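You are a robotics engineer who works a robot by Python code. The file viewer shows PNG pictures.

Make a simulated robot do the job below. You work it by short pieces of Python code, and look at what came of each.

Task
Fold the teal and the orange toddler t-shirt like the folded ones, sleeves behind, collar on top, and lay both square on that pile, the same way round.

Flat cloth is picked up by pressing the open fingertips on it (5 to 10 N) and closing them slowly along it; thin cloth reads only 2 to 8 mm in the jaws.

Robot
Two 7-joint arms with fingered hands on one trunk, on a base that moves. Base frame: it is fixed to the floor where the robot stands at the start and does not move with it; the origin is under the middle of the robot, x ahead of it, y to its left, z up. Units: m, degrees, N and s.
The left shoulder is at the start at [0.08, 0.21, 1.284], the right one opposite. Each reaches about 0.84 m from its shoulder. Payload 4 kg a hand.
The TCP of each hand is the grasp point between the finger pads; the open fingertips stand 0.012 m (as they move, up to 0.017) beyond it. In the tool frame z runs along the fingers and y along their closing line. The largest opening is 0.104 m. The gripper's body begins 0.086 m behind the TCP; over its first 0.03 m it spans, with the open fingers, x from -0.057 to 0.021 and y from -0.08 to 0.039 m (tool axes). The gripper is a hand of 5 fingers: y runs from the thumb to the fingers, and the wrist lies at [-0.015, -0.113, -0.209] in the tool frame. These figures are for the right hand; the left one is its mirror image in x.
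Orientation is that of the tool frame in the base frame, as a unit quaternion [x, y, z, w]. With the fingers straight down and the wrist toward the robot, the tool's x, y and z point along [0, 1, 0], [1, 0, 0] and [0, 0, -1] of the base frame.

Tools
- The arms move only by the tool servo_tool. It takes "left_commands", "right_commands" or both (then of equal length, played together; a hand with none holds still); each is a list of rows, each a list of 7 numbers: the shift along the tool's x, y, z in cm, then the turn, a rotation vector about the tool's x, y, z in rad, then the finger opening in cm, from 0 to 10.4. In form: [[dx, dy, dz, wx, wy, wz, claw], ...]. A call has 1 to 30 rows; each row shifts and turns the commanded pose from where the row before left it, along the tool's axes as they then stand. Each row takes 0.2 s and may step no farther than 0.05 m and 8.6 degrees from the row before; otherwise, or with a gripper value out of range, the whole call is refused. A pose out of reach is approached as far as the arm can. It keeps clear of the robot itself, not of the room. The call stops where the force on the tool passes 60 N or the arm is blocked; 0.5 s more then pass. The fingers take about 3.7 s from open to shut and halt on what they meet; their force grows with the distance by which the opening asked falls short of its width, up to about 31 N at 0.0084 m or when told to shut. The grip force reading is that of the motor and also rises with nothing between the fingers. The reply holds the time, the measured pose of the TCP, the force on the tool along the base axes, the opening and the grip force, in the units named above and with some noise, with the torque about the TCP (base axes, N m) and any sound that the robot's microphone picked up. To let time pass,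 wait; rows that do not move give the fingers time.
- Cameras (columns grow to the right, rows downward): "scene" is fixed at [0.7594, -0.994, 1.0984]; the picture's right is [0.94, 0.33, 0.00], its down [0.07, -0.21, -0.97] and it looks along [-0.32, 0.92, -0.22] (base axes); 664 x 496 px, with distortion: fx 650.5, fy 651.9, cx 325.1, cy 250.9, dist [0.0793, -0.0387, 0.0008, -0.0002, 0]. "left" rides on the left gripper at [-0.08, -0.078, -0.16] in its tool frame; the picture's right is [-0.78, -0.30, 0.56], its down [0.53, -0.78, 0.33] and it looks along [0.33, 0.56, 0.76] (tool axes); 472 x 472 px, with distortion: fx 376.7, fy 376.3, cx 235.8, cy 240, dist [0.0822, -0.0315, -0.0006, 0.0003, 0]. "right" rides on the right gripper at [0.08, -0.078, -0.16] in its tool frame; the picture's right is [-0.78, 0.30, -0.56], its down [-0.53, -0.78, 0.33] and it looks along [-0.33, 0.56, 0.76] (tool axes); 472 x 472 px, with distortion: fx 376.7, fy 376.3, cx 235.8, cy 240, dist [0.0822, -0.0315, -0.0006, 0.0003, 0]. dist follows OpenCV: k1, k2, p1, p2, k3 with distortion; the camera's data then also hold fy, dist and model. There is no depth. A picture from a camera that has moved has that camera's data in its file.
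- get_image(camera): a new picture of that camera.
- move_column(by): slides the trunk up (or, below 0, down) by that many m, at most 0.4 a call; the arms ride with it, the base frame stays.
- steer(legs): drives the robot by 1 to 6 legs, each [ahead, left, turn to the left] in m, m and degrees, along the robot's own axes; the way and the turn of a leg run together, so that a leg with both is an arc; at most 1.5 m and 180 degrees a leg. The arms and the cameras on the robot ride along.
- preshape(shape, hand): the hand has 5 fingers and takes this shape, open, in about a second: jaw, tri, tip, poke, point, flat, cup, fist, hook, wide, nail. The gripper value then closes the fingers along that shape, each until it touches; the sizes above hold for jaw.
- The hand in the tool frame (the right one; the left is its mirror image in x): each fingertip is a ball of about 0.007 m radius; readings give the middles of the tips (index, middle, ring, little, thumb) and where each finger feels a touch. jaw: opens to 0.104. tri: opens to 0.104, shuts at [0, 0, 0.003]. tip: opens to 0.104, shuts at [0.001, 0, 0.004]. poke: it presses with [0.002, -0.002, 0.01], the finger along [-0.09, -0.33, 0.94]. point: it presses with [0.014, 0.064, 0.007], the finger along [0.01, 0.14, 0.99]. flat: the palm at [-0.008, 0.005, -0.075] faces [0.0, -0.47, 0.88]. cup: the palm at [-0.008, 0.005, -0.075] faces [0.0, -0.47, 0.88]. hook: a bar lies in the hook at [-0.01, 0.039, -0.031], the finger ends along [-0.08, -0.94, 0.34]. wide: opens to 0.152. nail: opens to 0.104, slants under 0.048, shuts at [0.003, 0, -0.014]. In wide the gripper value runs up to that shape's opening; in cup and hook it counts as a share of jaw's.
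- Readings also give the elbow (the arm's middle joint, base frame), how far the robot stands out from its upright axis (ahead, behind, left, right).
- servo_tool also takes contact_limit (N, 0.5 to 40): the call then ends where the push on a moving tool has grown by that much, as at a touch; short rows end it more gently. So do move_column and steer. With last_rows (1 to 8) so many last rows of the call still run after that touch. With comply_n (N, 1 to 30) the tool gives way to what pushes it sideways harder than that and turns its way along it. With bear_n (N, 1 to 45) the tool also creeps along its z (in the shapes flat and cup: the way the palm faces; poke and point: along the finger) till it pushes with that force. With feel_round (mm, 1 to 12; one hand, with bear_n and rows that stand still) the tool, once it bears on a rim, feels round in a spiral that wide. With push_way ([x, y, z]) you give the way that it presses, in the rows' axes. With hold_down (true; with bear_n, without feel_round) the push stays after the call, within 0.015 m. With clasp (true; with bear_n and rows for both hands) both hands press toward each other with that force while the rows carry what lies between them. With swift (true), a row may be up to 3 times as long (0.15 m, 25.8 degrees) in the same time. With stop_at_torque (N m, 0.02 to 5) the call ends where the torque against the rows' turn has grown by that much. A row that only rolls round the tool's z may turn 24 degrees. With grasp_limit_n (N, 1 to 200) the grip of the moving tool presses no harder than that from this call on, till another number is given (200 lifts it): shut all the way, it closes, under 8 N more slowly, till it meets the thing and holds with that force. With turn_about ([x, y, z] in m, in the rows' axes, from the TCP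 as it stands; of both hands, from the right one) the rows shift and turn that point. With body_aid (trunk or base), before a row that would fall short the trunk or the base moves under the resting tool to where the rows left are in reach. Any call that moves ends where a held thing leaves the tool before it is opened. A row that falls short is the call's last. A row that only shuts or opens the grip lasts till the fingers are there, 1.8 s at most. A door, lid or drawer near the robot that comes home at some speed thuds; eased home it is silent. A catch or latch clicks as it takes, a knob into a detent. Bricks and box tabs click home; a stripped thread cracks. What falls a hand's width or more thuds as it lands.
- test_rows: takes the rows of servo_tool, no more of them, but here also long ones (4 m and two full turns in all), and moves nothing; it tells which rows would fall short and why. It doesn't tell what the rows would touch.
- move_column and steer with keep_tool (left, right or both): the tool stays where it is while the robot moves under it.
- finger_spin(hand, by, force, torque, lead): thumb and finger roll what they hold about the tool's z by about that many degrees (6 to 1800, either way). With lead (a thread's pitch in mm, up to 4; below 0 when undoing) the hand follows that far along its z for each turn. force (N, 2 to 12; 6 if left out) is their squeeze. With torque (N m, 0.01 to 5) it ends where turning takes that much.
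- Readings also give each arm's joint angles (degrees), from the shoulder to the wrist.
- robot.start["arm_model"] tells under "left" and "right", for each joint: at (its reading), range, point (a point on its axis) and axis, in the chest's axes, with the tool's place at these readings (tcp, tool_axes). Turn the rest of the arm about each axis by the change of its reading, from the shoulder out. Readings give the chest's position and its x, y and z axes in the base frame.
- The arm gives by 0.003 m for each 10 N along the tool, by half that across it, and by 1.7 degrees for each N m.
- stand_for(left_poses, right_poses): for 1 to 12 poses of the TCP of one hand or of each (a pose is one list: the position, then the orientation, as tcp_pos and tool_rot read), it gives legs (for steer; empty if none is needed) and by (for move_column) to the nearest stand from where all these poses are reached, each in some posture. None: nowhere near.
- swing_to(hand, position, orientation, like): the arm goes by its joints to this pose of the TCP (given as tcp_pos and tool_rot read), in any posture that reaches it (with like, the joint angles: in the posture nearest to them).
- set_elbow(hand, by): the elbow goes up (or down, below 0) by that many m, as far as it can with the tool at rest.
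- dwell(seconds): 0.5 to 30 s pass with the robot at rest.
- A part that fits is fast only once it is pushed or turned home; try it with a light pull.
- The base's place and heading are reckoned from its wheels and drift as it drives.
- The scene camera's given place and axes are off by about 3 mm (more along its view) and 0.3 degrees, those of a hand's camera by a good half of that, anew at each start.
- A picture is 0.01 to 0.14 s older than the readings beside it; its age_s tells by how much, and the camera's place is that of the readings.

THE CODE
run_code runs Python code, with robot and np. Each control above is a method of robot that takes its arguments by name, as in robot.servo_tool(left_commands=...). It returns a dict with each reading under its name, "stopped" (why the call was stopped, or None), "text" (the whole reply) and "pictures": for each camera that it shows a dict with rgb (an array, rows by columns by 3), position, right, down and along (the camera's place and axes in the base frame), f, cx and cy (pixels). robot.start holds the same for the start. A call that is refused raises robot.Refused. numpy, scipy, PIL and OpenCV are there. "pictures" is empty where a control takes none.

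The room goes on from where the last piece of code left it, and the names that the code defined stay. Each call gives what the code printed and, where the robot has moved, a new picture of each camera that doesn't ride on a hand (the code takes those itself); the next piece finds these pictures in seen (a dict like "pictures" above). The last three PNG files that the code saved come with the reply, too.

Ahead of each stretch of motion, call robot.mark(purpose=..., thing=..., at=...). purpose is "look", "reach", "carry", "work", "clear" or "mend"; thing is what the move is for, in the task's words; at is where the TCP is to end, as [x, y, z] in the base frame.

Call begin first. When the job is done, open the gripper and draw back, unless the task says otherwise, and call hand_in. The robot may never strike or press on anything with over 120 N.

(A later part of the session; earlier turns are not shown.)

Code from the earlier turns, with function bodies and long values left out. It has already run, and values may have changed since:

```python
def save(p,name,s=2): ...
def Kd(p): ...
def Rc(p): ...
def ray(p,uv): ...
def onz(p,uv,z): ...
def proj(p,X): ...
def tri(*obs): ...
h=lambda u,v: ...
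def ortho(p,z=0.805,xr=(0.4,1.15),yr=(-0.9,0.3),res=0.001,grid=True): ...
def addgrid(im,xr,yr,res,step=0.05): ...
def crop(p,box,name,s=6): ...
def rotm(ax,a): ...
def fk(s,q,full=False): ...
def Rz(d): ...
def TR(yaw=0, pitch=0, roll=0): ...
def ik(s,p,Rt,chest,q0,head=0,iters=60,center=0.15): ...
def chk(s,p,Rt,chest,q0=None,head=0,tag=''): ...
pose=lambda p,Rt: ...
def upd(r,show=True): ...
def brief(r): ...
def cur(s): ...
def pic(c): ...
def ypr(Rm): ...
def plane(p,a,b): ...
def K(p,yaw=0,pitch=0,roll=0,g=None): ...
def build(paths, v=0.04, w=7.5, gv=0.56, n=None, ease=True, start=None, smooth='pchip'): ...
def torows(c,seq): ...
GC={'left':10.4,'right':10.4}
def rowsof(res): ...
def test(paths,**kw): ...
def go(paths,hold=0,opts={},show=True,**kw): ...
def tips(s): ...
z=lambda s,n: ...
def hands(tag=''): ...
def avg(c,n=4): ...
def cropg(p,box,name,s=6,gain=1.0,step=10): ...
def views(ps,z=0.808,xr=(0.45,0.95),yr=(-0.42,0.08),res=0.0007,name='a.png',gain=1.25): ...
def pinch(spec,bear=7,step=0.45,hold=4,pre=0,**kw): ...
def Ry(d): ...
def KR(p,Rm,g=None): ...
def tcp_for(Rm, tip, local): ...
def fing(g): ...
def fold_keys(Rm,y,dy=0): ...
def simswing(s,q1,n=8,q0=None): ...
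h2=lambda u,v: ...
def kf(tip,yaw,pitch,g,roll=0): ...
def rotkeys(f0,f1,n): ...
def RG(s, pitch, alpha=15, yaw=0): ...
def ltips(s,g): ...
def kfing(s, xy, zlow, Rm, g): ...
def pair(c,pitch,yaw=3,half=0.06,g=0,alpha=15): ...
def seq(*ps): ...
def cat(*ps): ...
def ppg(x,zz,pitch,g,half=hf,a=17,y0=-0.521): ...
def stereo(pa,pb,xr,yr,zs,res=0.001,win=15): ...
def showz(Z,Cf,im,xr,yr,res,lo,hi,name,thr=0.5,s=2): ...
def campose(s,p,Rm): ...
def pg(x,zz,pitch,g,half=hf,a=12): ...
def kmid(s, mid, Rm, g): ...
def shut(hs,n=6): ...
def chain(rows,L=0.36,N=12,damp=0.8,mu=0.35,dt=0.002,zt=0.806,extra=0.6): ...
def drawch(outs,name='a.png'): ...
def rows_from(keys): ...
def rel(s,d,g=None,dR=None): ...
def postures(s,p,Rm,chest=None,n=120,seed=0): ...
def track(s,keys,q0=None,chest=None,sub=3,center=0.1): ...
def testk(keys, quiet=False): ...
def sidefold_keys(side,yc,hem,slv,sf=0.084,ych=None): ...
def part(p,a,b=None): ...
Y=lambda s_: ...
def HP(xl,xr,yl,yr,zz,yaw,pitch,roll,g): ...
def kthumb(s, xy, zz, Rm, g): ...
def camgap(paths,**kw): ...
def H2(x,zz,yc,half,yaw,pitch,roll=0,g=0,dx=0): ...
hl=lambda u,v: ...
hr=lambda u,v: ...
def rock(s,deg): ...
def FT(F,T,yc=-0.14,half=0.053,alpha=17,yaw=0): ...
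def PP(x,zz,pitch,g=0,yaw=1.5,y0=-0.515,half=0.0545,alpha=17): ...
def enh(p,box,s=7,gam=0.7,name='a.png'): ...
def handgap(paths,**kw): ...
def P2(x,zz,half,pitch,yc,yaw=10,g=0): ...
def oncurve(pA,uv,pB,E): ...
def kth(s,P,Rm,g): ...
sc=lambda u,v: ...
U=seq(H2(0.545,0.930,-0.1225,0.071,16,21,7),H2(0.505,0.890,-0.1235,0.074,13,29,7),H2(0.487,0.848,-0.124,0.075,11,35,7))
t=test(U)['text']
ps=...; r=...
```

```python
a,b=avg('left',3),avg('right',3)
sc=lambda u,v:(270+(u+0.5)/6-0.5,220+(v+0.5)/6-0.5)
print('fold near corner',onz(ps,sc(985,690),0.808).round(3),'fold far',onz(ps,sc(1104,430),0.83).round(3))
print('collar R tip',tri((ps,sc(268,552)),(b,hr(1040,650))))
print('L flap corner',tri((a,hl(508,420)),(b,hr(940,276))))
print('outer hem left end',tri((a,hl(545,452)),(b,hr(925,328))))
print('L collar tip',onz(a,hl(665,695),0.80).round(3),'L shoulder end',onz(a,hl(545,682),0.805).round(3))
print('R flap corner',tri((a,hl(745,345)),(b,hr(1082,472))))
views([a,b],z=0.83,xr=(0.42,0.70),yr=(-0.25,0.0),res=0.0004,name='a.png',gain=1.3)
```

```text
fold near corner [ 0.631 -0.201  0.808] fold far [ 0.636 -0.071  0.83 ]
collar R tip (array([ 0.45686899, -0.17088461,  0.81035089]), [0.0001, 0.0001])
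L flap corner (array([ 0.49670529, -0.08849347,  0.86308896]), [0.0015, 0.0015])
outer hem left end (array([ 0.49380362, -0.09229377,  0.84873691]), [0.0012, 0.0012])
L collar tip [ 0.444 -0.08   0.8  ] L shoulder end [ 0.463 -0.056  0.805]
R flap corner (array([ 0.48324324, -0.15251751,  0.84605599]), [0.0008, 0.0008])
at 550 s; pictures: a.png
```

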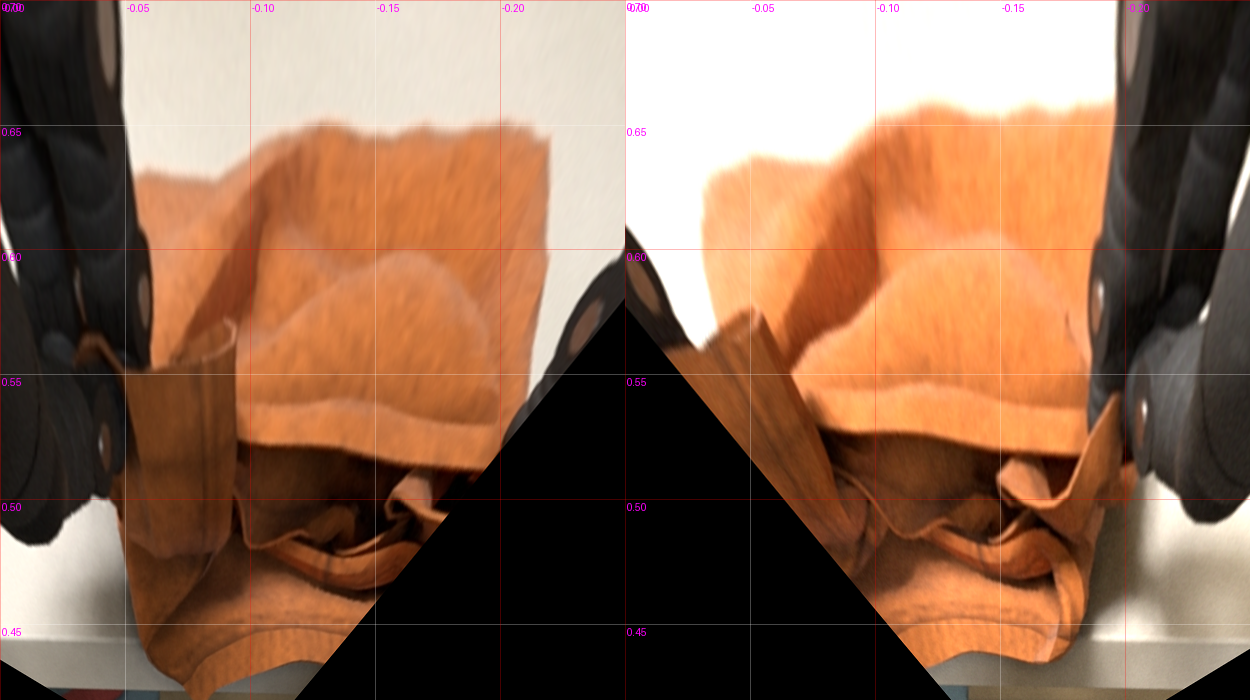

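```python
R1=seq(H2(0.480,0.838,-0.124,0.074,11,35,7,0),H2(0.469,0.836,-0.124,0.074,11,33,7,1.5),H2(0.452,0.837,-0.124,0.075,12,29,6,3.0),H2(0.445,0.858,-0.124,0.075,13,26,5,3.6))
t=test(R1)['text']
if 'every row' in t:
    r=go(R1)
    a,b=hands('a')
    ps=avg('scene',3); enh(ps,(270,220,500,380),s=6,name='b.png')
```

```text
9 rows: every row is in reach
left fingertips at the last pose, as now bent (base frame): [[0.456, -0.06, 0.859], [0.455, -0.04, 0.857], [0.455, -0.022, 0.857], [0.455, -0.007, 0.867], [0.449, -0.05, 0.863]]
right fingertips at the last pose, as now bent (base frame): [[0.451, -0.191, 0.858], [0.458, -0.209, 0.858], [0.455, -0.226, 0.857], [0.455, -0.241, 0.867], [0.45, -0.2, 0.863]]
t 552.6 stopped None
  left [0.4454, -0.0488, 0.8579] ypr [-12.9, 26.2, -4.9] F [0.4, -2.0, -1.4] w 0.0359 gf 0.0 q [18, -45, -15, 121, 43, -24, -56] elb [-0.031, 0.0, 1.043]
  right [0.4449, -0.1996, 0.8579] ypr [12.6, 25.8, 5.2] F [1.4, 0.1, -0.5] w 0.0367 gf 0.0 q [4, -40, -22, 119, -9, -18, -1] elb [-0.025, -0.349, 1.025]
   err left [ 0.0004  0.0002 -0.0001]
   err right [-0.0001 -0.0006 -0.0001]
left joints allow a turn about the tool's z of: [120.0, 0.0]
right joints allow a turn about the tool's z of: [10.0, -110.0]
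at 553 s; pictures: scene, handsa.png, b.png
```

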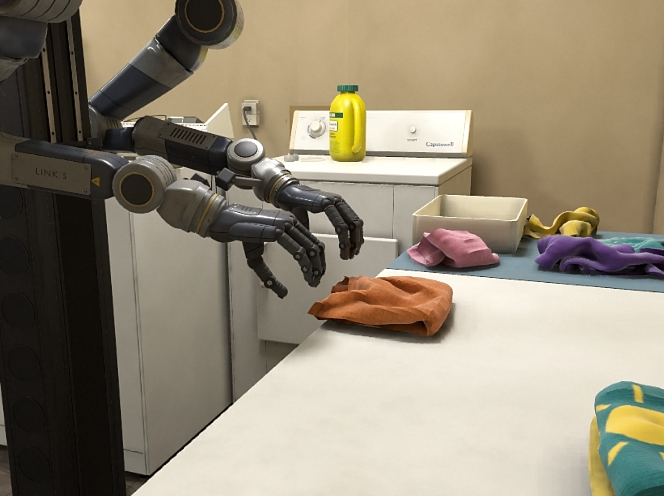

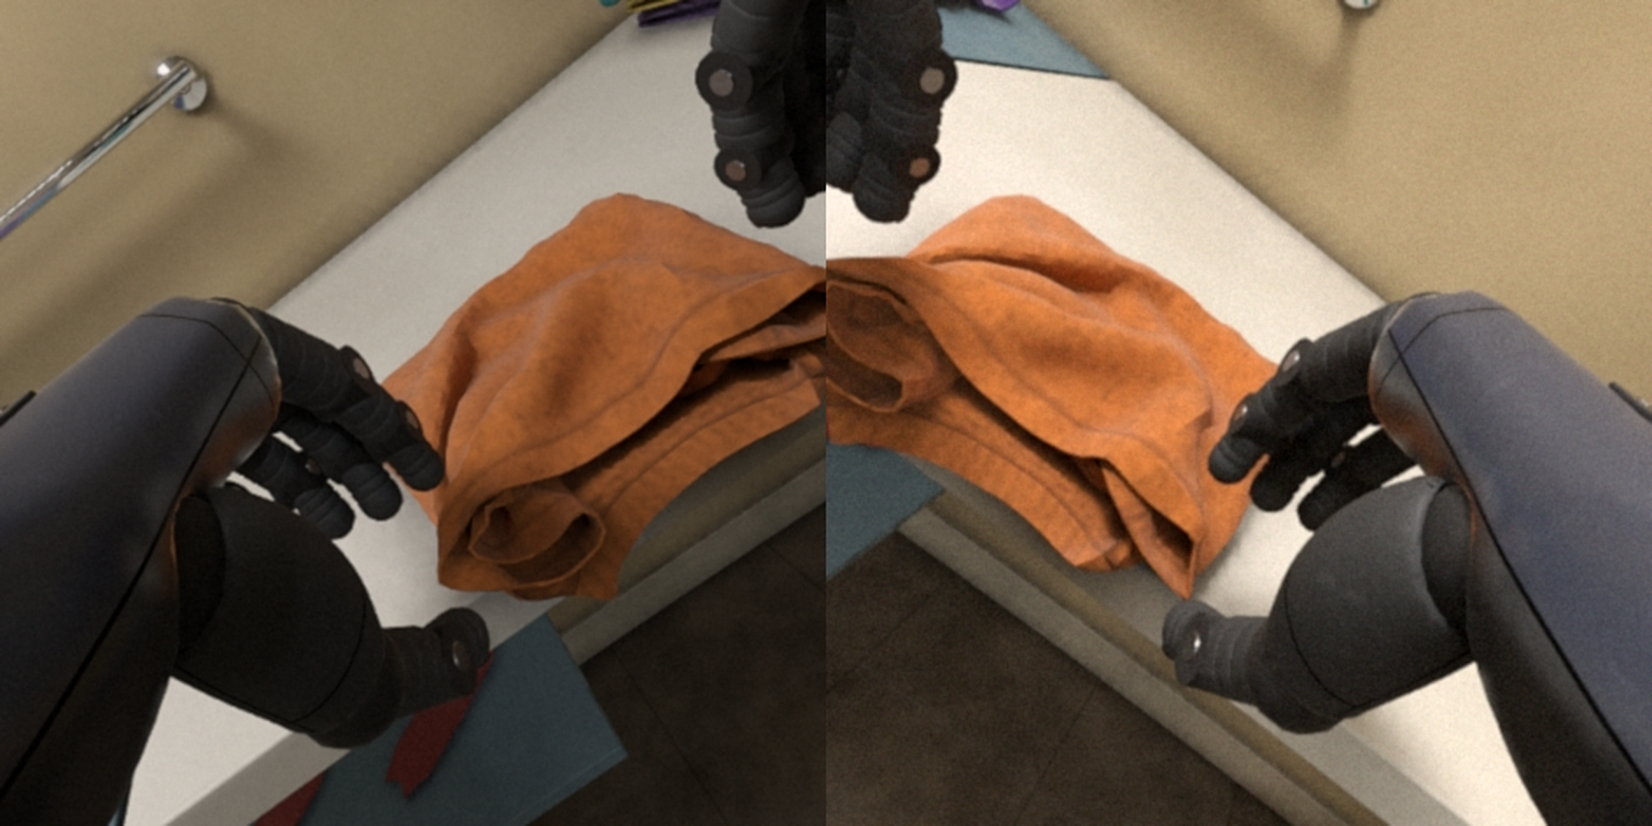

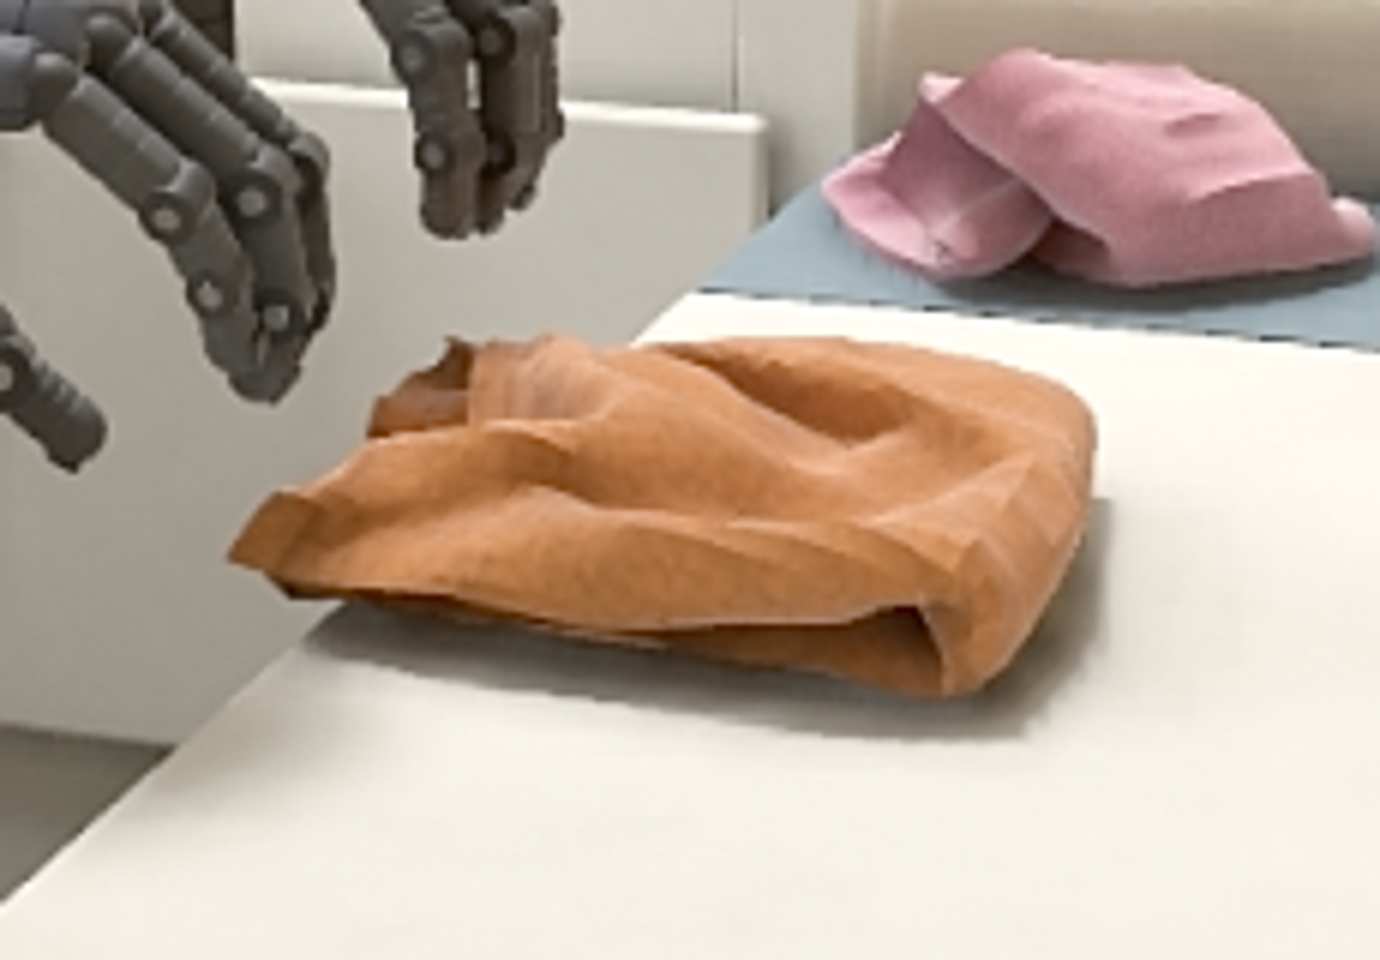

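```python
a,b=avg('left',3),avg('right',3)
sc=lambda u,v:(270+(u+0.5)/6-0.5,220+(v+0.5)/6-0.5)
print('hem R corner',tri((ps,sc(230,555)),(b,hr(1188,598))))
print('hem L corner',tri((ps,sc(447,338)),(a,hl(440,583))))
print('L flap',tri((a,hl(603,530)),(b,hr(900,395))))
print('hem mid kink',tri((a,hl(700,358)),(b,hr(1100,458))))
print('collar R',tri((a,hl(820,402)),(b,hr(1070,566))))
print('collar L',onz(a,hl(613,597),0.803).round(3))
print('fold near corner',onz(ps,sc(975,690),0.808).round(3),'fold far',onz(ps,sc(1098,430),0.83).round(3))
print('fold R top corner',tri((a,hl(620,194)),(ps,sc(975,560))))
print('fold L top corner',tri((b,hr(1020,197)),(ps,sc(1050,372))))
views([a,b],z=0.83,xr=(0.42,0.70),yr=(-0.25,0.0),res=0.0004,name='a.png',gain=1.3)
```

```text
hem R corner (array([ 0.45992066, -0.20523515,  0.82030734]), [0.0006, 0.0006])
hem L corner (array([ 0.45995931, -0.0398614 ,  0.82984288]), [0.0006, 0.0006])
L flap (array([ 0.45362947, -0.09256551,  0.81839237]), [0.0037, 0.0037])
hem mid kink (array([ 0.4751038 , -0.15316491,  0.83094788]), [0.0015, 0.0015])
collar R (array([ 0.44743408, -0.16757297,  0.81143047]), [0.0009, 0.0009])
collar L [ 0.439 -0.082  0.803]
fold near corner [ 0.629 -0.202  0.808] fold far [ 0.635 -0.072  0.83 ]
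fold R top corner (array([ 0.62657229, -0.21175211,  0.83494854]), [0.0057, 0.0057])
fold L top corner (array([ 0.61631566, -0.03268367,  0.83040435]), [0.0023, 0.0023])
at 553 s; pictures: a.png
```

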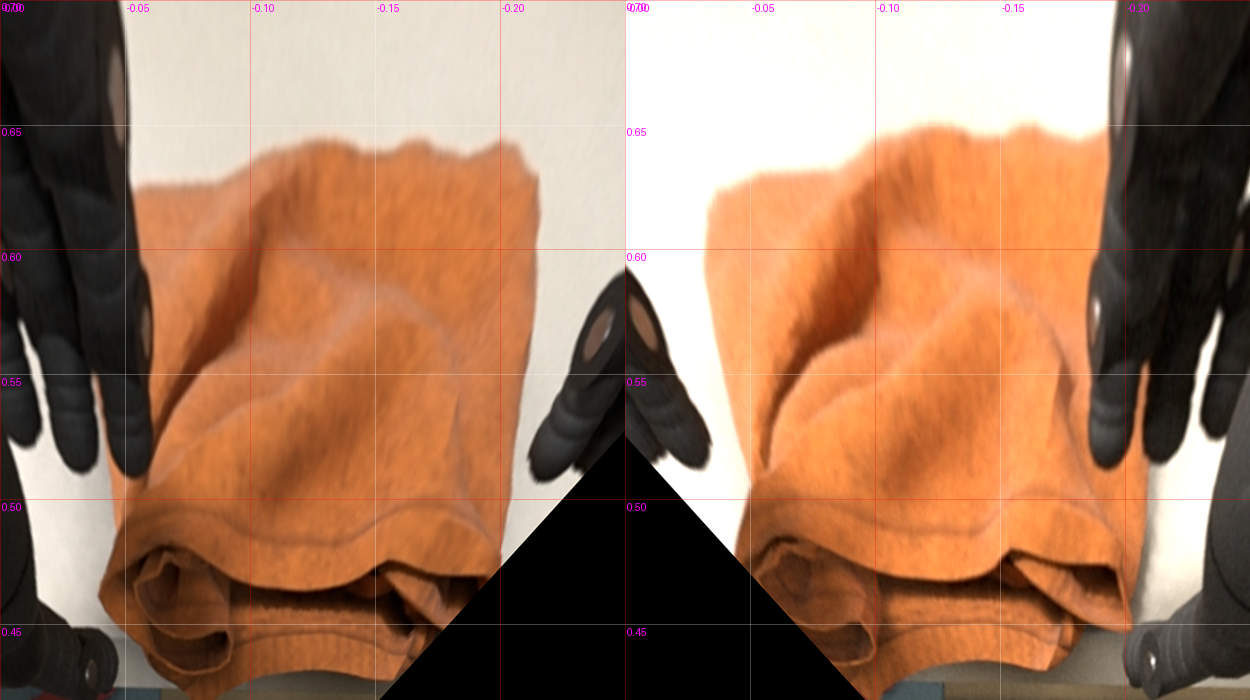

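```python
robot.mark(purpose='work',thing='press the folded orange t-shirt flat',at=[0.572,-0.182,0.755])
for s in('left','right'):
    upd(robot.preshape(shape='flat',hand=s),False); GC[s]=10.4
U=seq(H2(0.51,0.835,-0.122,0.066,15,31,2,10.4),H2(0.558,0.80,-0.122,0.061,17,33,0,10.4),H2(0.564,0.780,-0.122,0.061,17,33,0,10.4))
t=test(U)['text']; g_=handgap(U)
if 'every row' in t:
    r=go(U)
    print(tips('left'));print(tips('right'))
    a,b=hands('a')
    ps=avg('scene',3); enh(ps,(230,220,500,380),s=5,name='b.png')
```

```text
6 rows: every row is in reach
left fingertips at the last pose, as now bent (base frame): [[0.624, -0.092, 0.852], [0.642, -0.073, 0.852], [0.639, -0.05, 0.852], [0.622, -0.021, 0.851], [0.572, -0.108, 0.849]]
right fingertips at the last pose, as now bent (base frame): [[0.624, -0.153, 0.847], [0.64, -0.17, 0.847], [0.638, -0.193, 0.849], [0.621, -0.222, 0.846], [0.57, -0.134, 0.848]]
hand gap [0.038 0.029 0.021 0.015 0.014 0.014]
t 556.8 stopped None
  left [0.5637, -0.0607, 0.7791] ypr [-16.7, 32.9, -0.1] F [0.6, -2.1, -1.2] w 0.096 gf 0.1 q [6, -18, -14, 91, 60, -9, -67] elb [0.077, 0.057, 0.96]
  right [0.5638, -0.1829, 0.78] ypr [17.3, 33.0, -0.2] F [-0.1, -1.4, 0.9] w 0.096 gf 0.1 q [14, -16, -30, 88, -10, -4, 2] elb [0.086, -0.343, 0.956]
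   err left [-0.0003  0.0003 -0.0009]
   err right [-0.0002  0.0001  0.    ]
left joints allow a turn about the tool's z of: [300.0, -10.0]
right joints allow a turn about the tool's z of: [0.0, 0.0]
[[ 0.6246 -0.0925  0.8522]
 [ 0.6423 -0.0724  0.853 ]
 [ 0.6381 -0.0504  0.8508]
 [ 0.6221 -0.0208  0.8505]
 [ 0.5739 -0.1051  0.8488]]
[[ 0.6234 -0.1514  0.8534]
 [ 0.6413 -0.1713  0.8548]
 [ 0.639  -0.1932  0.8538]
 [ 0.6223 -0.2222  0.8518]
 [ 0.5725 -0.1382  0.8497]]
at 557 s; pictures: scene, handsa.png, b.png
```

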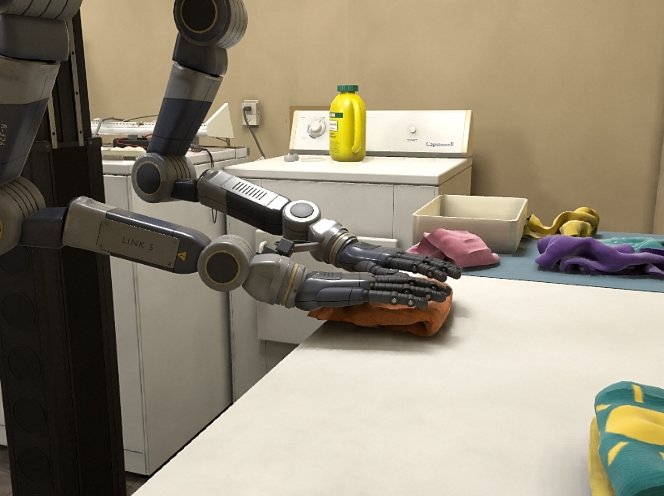

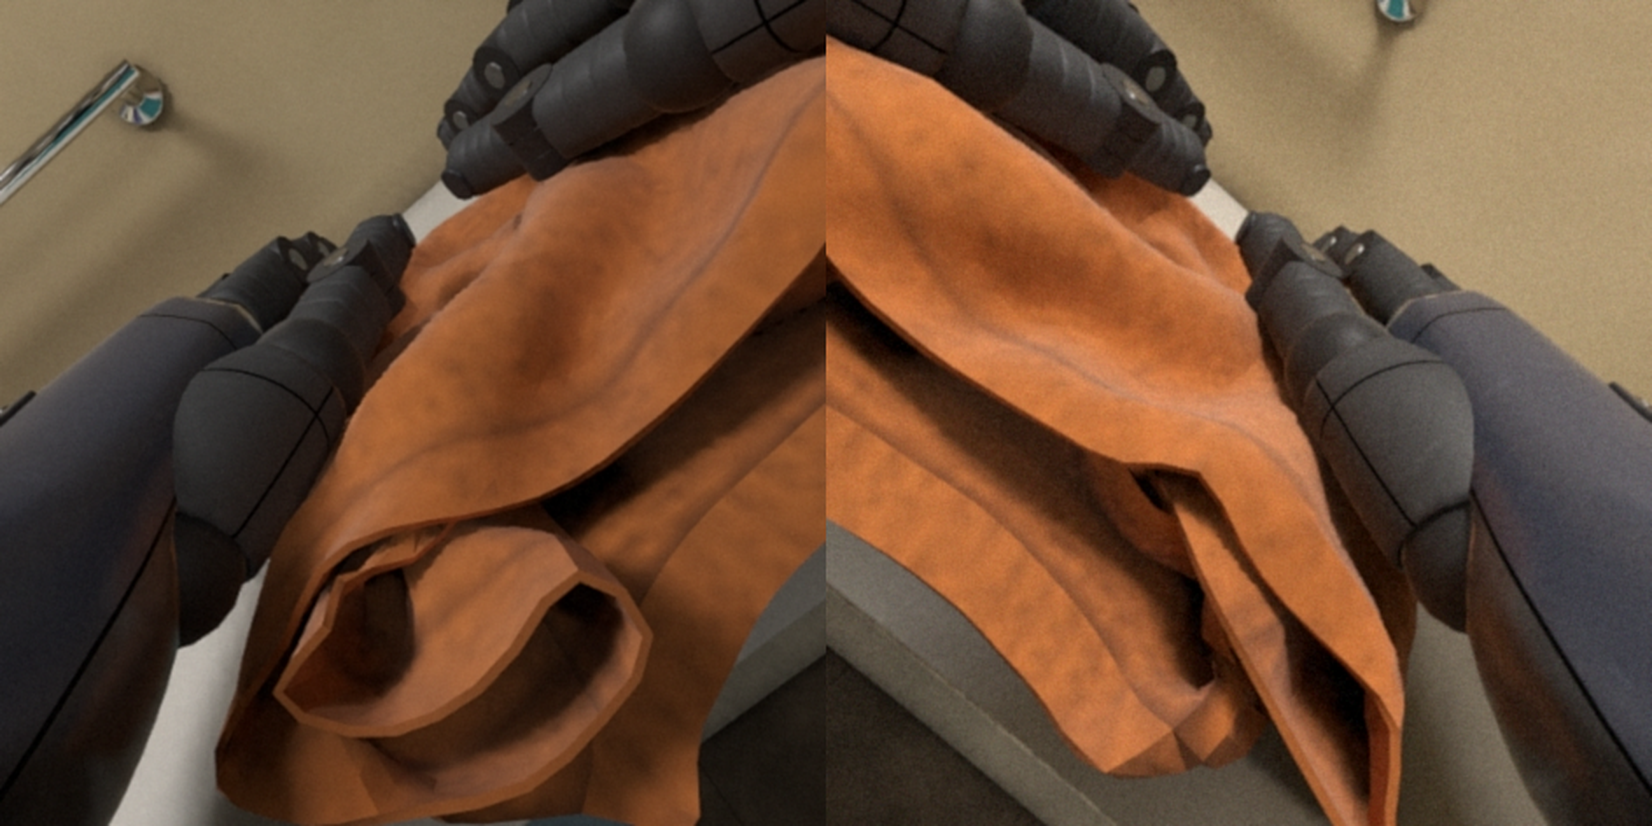

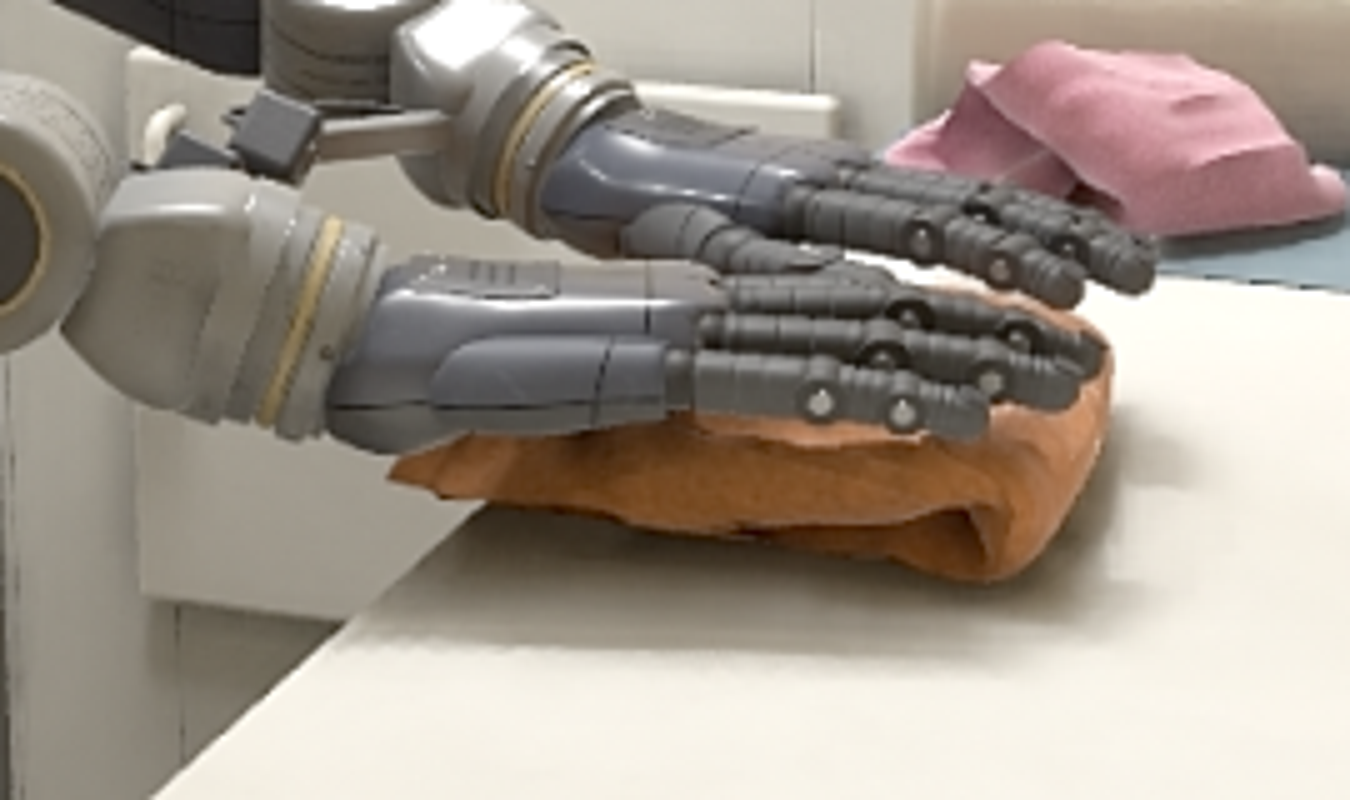

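```python
U=seq(H2(0.571,0.764,-0.122,0.061,17,31,0,10.4),H2(0.574,0.757,-0.122,0.061,17,30,0,10.4))
r=go(U,hold=7,v=0.008,opts=dict(bear_n=12))
print(tips('left'));print(tips('right'))
ps=avg('scene',3); enh(ps,(230,220,500,380),s=5,name='b.png')
```

```text
t 559.8 stopped None
  left [0.5746, -0.0594, 0.7501] ypr [-17.1, 30.1, -0.4] F [-0.3, -2.3, 12.1] w 0.096 gf 0.1 q [6, -13, -14, 84, 59, -9, -65] elb [0.099, 0.059, 0.952]
  right [0.5752, -0.181, 0.7489] ypr [16.7, 30.4, 0.7] F [-1.3, 0.0, 12.4] w 0.096 gf 0.1 q [20, -12, -36, 80, -10, -4, 4] elb [0.108, -0.342, 0.949]
   err left [ 0.0006  0.0016 -0.0069]
   err right [ 0.0012  0.002  -0.0081]
left joints allow a turn about the tool's z of: [290.0, 0.0]
right joints allow a turn about the tool's z of: [0.0, 0.0]
[[ 0.6386 -0.0925  0.8199]
 [ 0.6565 -0.0725  0.8201]
 [ 0.6524 -0.0505  0.8184]
 [ 0.6366 -0.0208  0.8191]
 [ 0.5876 -0.1031  0.8202]]
[[ 0.6383 -0.1496  0.8193]
 [ 0.6562 -0.1695  0.8199]
 [ 0.6538 -0.1915  0.8191]
 [ 0.637  -0.2204  0.8179]
 [ 0.5871 -0.1352  0.8191]]
at 560 s; pictures: scene, b.png
```

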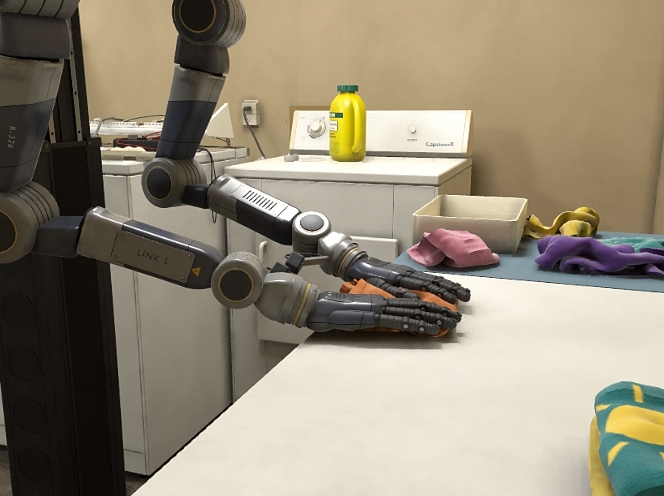

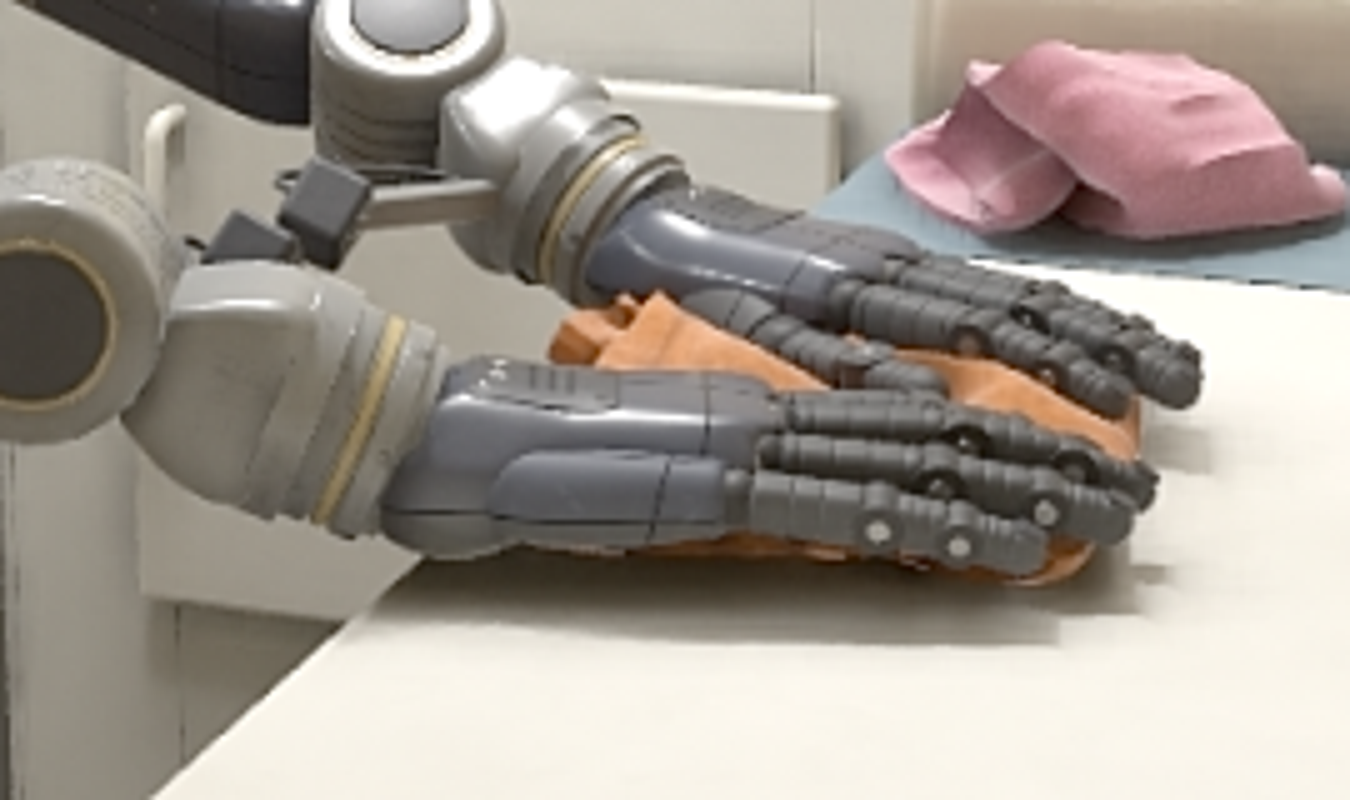

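```python
robot.mark(purpose='reach',thing='collar end of the folded orange t-shirt',at=[0.46,-0.177,0.805])
U=seq(H2(0.570,0.785,-0.122,0.061,17,31,0,10.4),H2(0.53,0.822,-0.122,0.061,16,36,2,10.4),pair((0.425,-0.122,0.842),50,0,0.057,10.4,17))
t=test(U)['text']; g_=handgap(U)
if 'every row' in t:
    r=go(U)
    for s in('left','right'):
        upd(robot.preshape(shape='jaw',hand=s),False); GC[s]=10.4
    a,b=hands('a')
    ps=avg('scene',3); enh(ps,(270,220,500,380),s=6,name='b.png')
```

```text
7 rows: every row is in reach
left fingertips at the last pose, as now bent (base frame): [[0.464, -0.085, 0.927], [0.481, -0.066, 0.93], [0.478, -0.044, 0.924], [0.463, -0.016, 0.914], [0.416, -0.099, 0.913]]
right fingertips at the last pose, as now bent (base frame): [[0.464, -0.161, 0.925], [0.48, -0.181, 0.928], [0.478, -0.203, 0.923], [0.462, -0.231, 0.913], [0.415, -0.145, 0.911]]
hand gap [0.013 0.014 0.021 0.024 0.024 0.022 0.021]
t 562.9 stopped None
  left [0.4256, -0.0668, 0.8366] ypr [-12.3, 50.4, -5.7] F [0.9, -1.1, -0.1] w 0.096 gf 0.0 q [-49, -41, -3, 98, 53, 46, -40] elb [0.048, 0.226, 1.029]
  right [0.4256, -0.1797, 0.8355] ypr [12.3, 50.2, 5.4] F [0.2, 0.3, 0.1] w 0.096 gf 0.1 q [3, -43, -20, 96, -8, 32, -3] elb [-0.036, -0.3499, 1.036]
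   err left [ 0.0006 -0.0018 -0.0054]
   err right [ 0.0006 -0.0007 -0.0065]
left joints allow a turn about the tool's z of: [110.0, -170.0]
right joints allow a turn about the tool's z of: [20.0, -90.0]
at 565 s; pictures: scene, handsa.png, b.png
```

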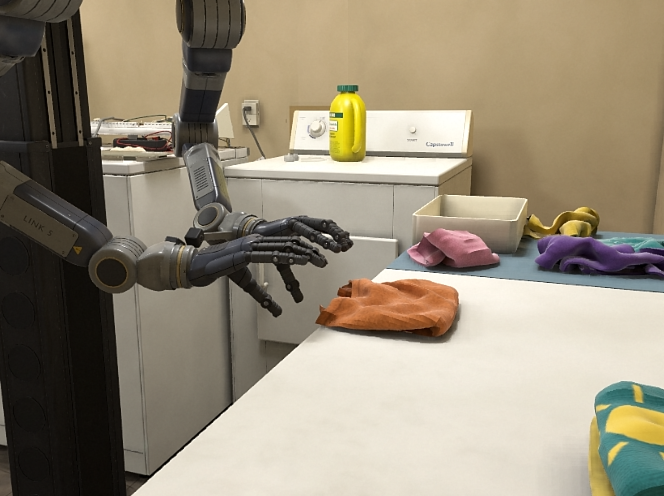

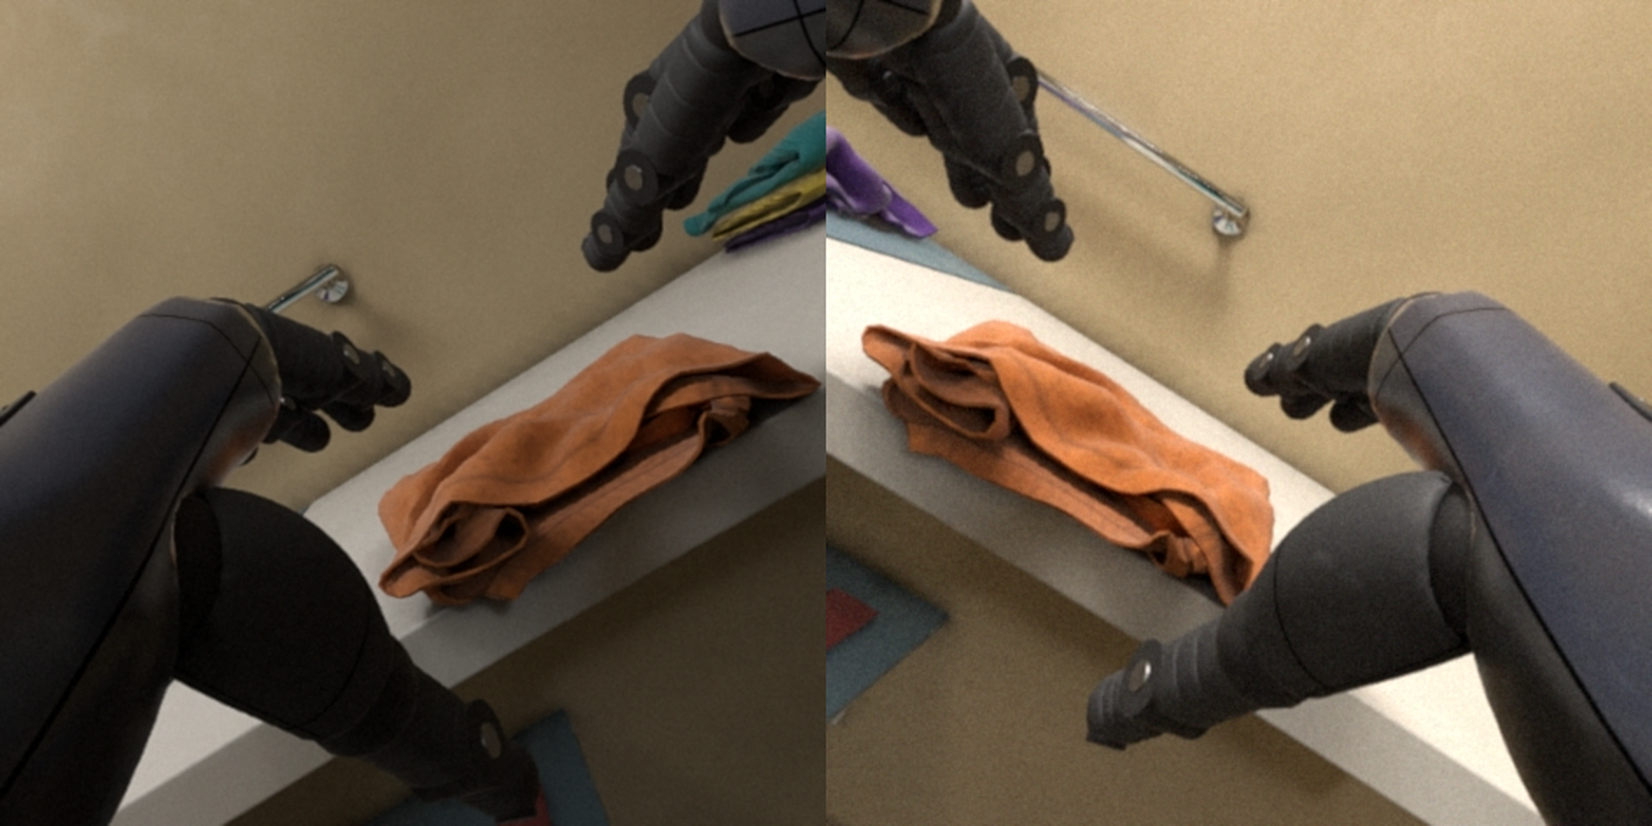

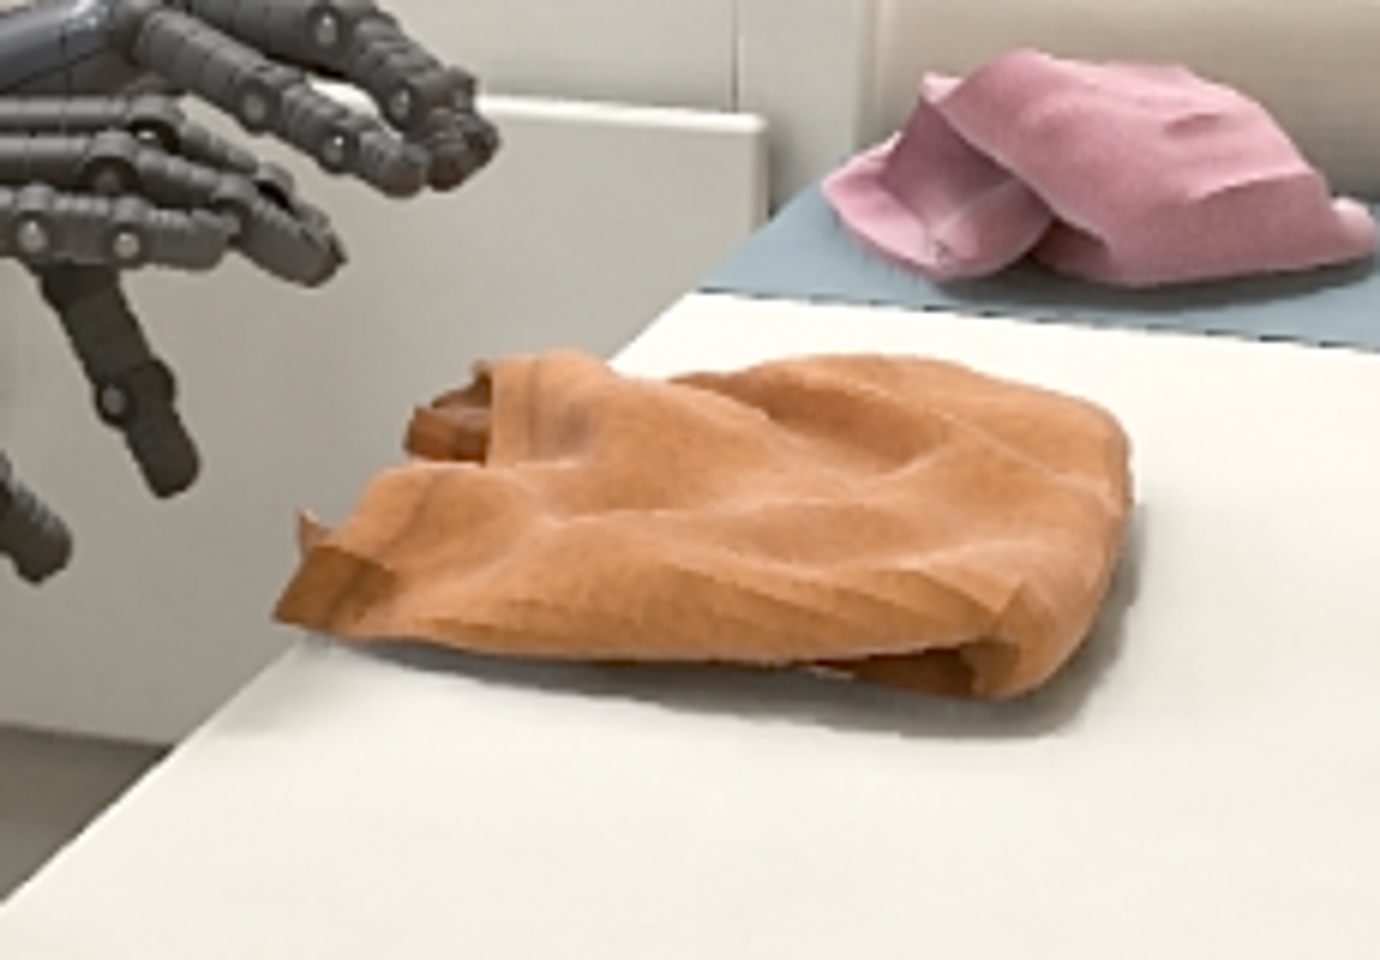

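```python
a,b=avg('left',4),avg('right',4)
enh(a,(205,180,472,360),s=5,gam=0.6,name='a.png'); enh(b,(10,170,277,360),s=5,gam=0.6,name='b.png')
print('hem L corner',tri((a,hl(381,588)),(b,hr(863,330))))
print('hem R corner',tri((a,hl(820,385)),(b,hr(1228,604))))
print('collar L tip',tri((a,hl(518,598)),(b,hr(910,449))))
print('collar R tip',tri((a,hl(706,420)),(b,hr(1150,545))))
print('L flap',tri((a,hl(527,525)),(b,hr(1008,425))))
print('table edge',[onz(a,hl(*uv),0.801).round(4) for uv in[(150,788),(300,695),(400,637)]],[onz(b,hr(*uv),0.801).round(4) for uv in[(1400,712),(1600,822),(835,377)]])
```

```text
hem L corner (array([ 0.4765455 , -0.03688193,  0.81922121]), [0.0008, 0.0008])
hem R corner (array([ 0.44433877, -0.19252736,  0.81253476]), [0.0019, 0.0019])
collar L tip (array([ 0.45294963, -0.07925604,  0.799299  ]), [0.0015, 0.0015])
collar R tip (array([ 0.45290474, -0.16155487,  0.81567569]), [0.0008, 0.0008])
L flap (array([ 0.47601724, -0.09545   ,  0.81406777]), [0.0038, 0.0038])
table edge [array([0.4755, 0.075 , 0.801 ]), array([0.4745, 0.0094, 0.801 ]), array([ 0.4708, -0.0343,  0.801 ])] [array([ 0.4854, -0.2788,  0.801 ]), array([ 0.5035, -0.3811,  0.801 ]), array([ 0.475 , -0.0378,  0.801 ])]
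at 565 s; pictures: a.png, b.png
```

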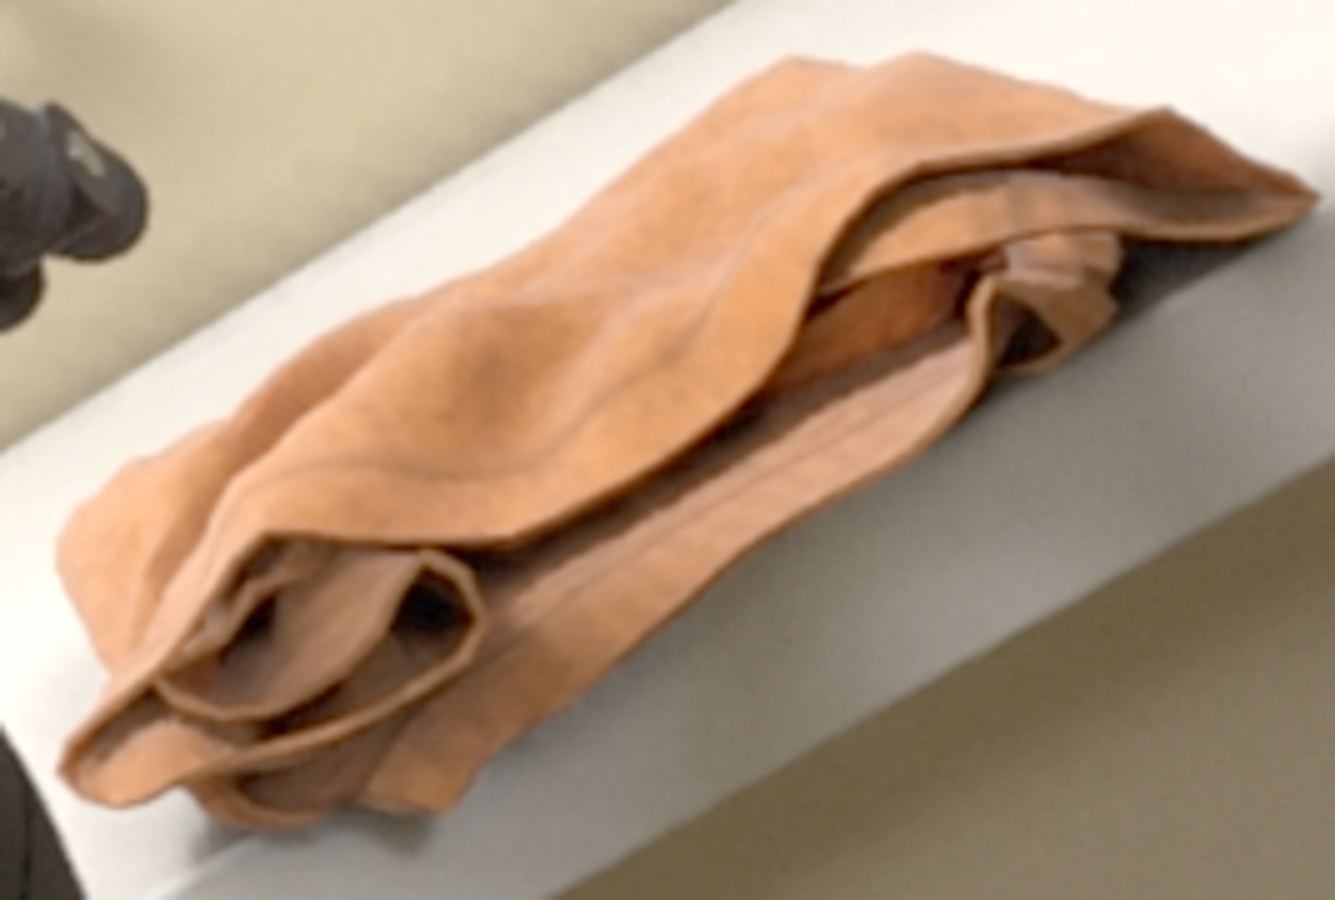

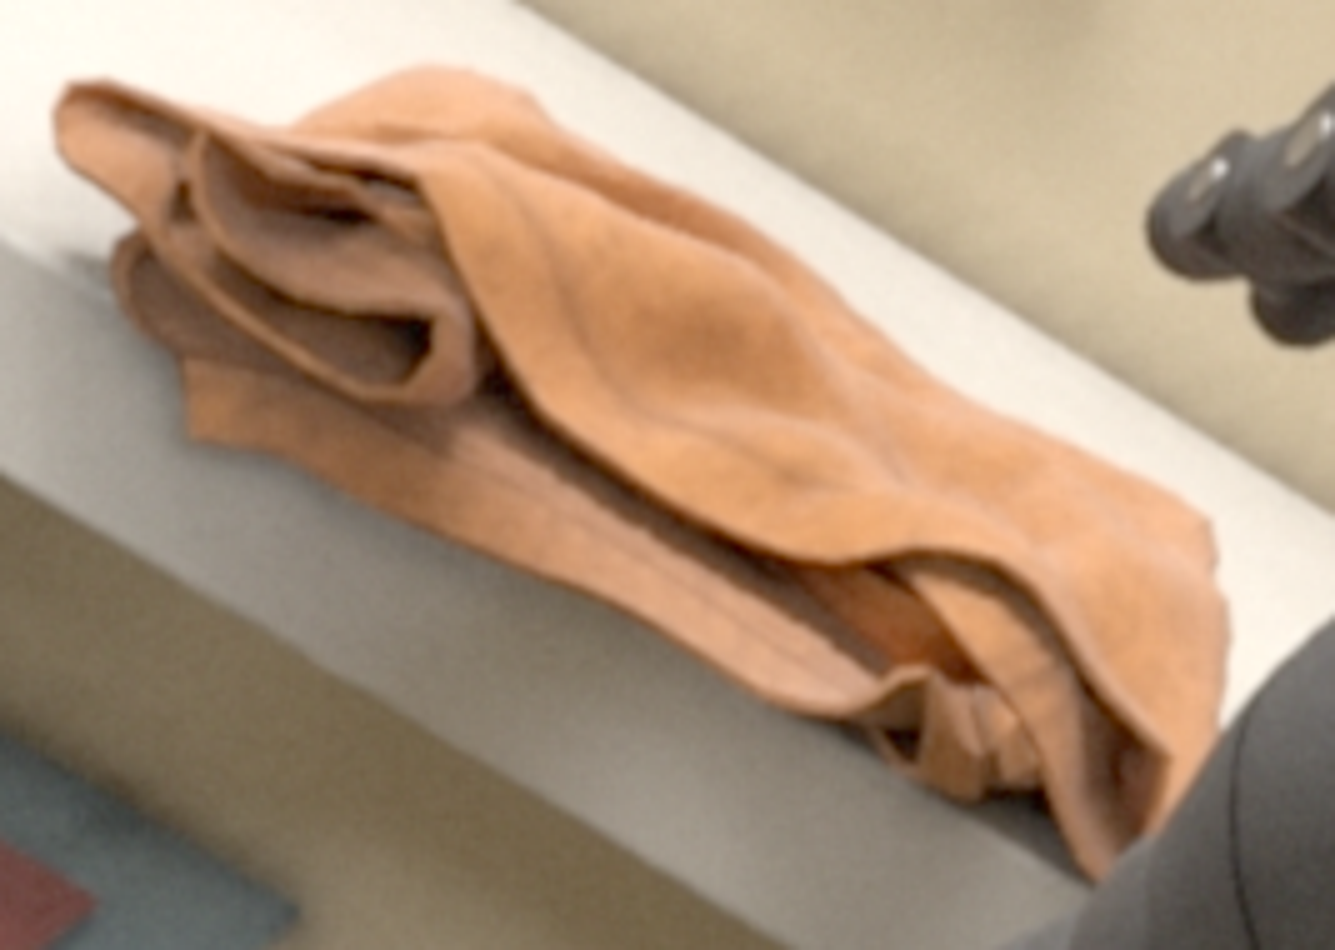

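```python
yc=-0.1205; hf=0.0525
U=seq(FT((0.476,0.866),(0.425,0.780),yc,hf),FT((0.501,0.848),(0.459,0.772),yc,hf),FT((0.501,0.8178),(0.459,0.773),yc,hf))
t=test(U)['text']; g_=handgap(U)
if 'every row' in t:
    r=go(U,v=0.025)
    print(tips('left'));print(tips('right'))
    a,b=hands('a')
    ps=avg('scene',3); enh(ps,(230,220,500,400),s=5,name='b.png')
```

```text
12 rows: every row is in reach
left fingertips at the last pose, as now bent (base frame): [[0.517, -0.082, 0.838], [0.524, -0.066, 0.837], [0.526, -0.049, 0.839], [0.515, -0.029, 0.848], [0.439, -0.061, 0.754]]
right fingertips at the last pose, as now bent (base frame): [[0.518, -0.16, 0.839], [0.525, -0.176, 0.839], [0.528, -0.194, 0.843], [0.514, -0.215, 0.85], [0.442, -0.172, 0.758]]
hand gap [0.018 0.016 0.015 0.014 0.014 0.014 0.014 0.014 0.014 0.014 0.014 0.014]
t 567.8 stopped None
  left [0.4776, -0.0671, 0.7978] ypr [-10.6, 46.3, -7.7] F [-0.7, -1.9, 0.6] w 0.0469 gf 0.0 q [-50, -33, 6, 91, 54, 36, -36] elb [0.072, 0.201, 1.0]
  right [0.4779, -0.1736, 0.7976] ypr [10.8, 46.4, 7.5] F [0.7, -0.5, 0.8] w 0.0455 gf 0.0 q [6, -32, -23, 88, -6, 25, -1] elb [0.01, -0.344, 0.996]
   err left [-0. -0.  0.]
   err right [ 0.0003  0.0003 -0.0002]
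left joints allow a turn about the tool's z of: [80.0, -150.0]
right joints allow a turn about the tool's z of: [20.0, -80.0]
[[ 0.4989 -0.0786  0.8172]
 [ 0.5052 -0.0616  0.816 ]
 [ 0.506  -0.0447  0.8179]
 [ 0.5038 -0.0275  0.8256]
 [ 0.4592 -0.0642  0.7737]]
[[ 0.5004 -0.1636  0.8177]
 [ 0.504  -0.1789  0.816 ]
 [ 0.5062 -0.1964  0.8164]
 [ 0.5037 -0.2135  0.8259]
 [ 0.46   -0.177   0.7742]]
at 568 s; pictures: scene, handsa.png, b.png
```

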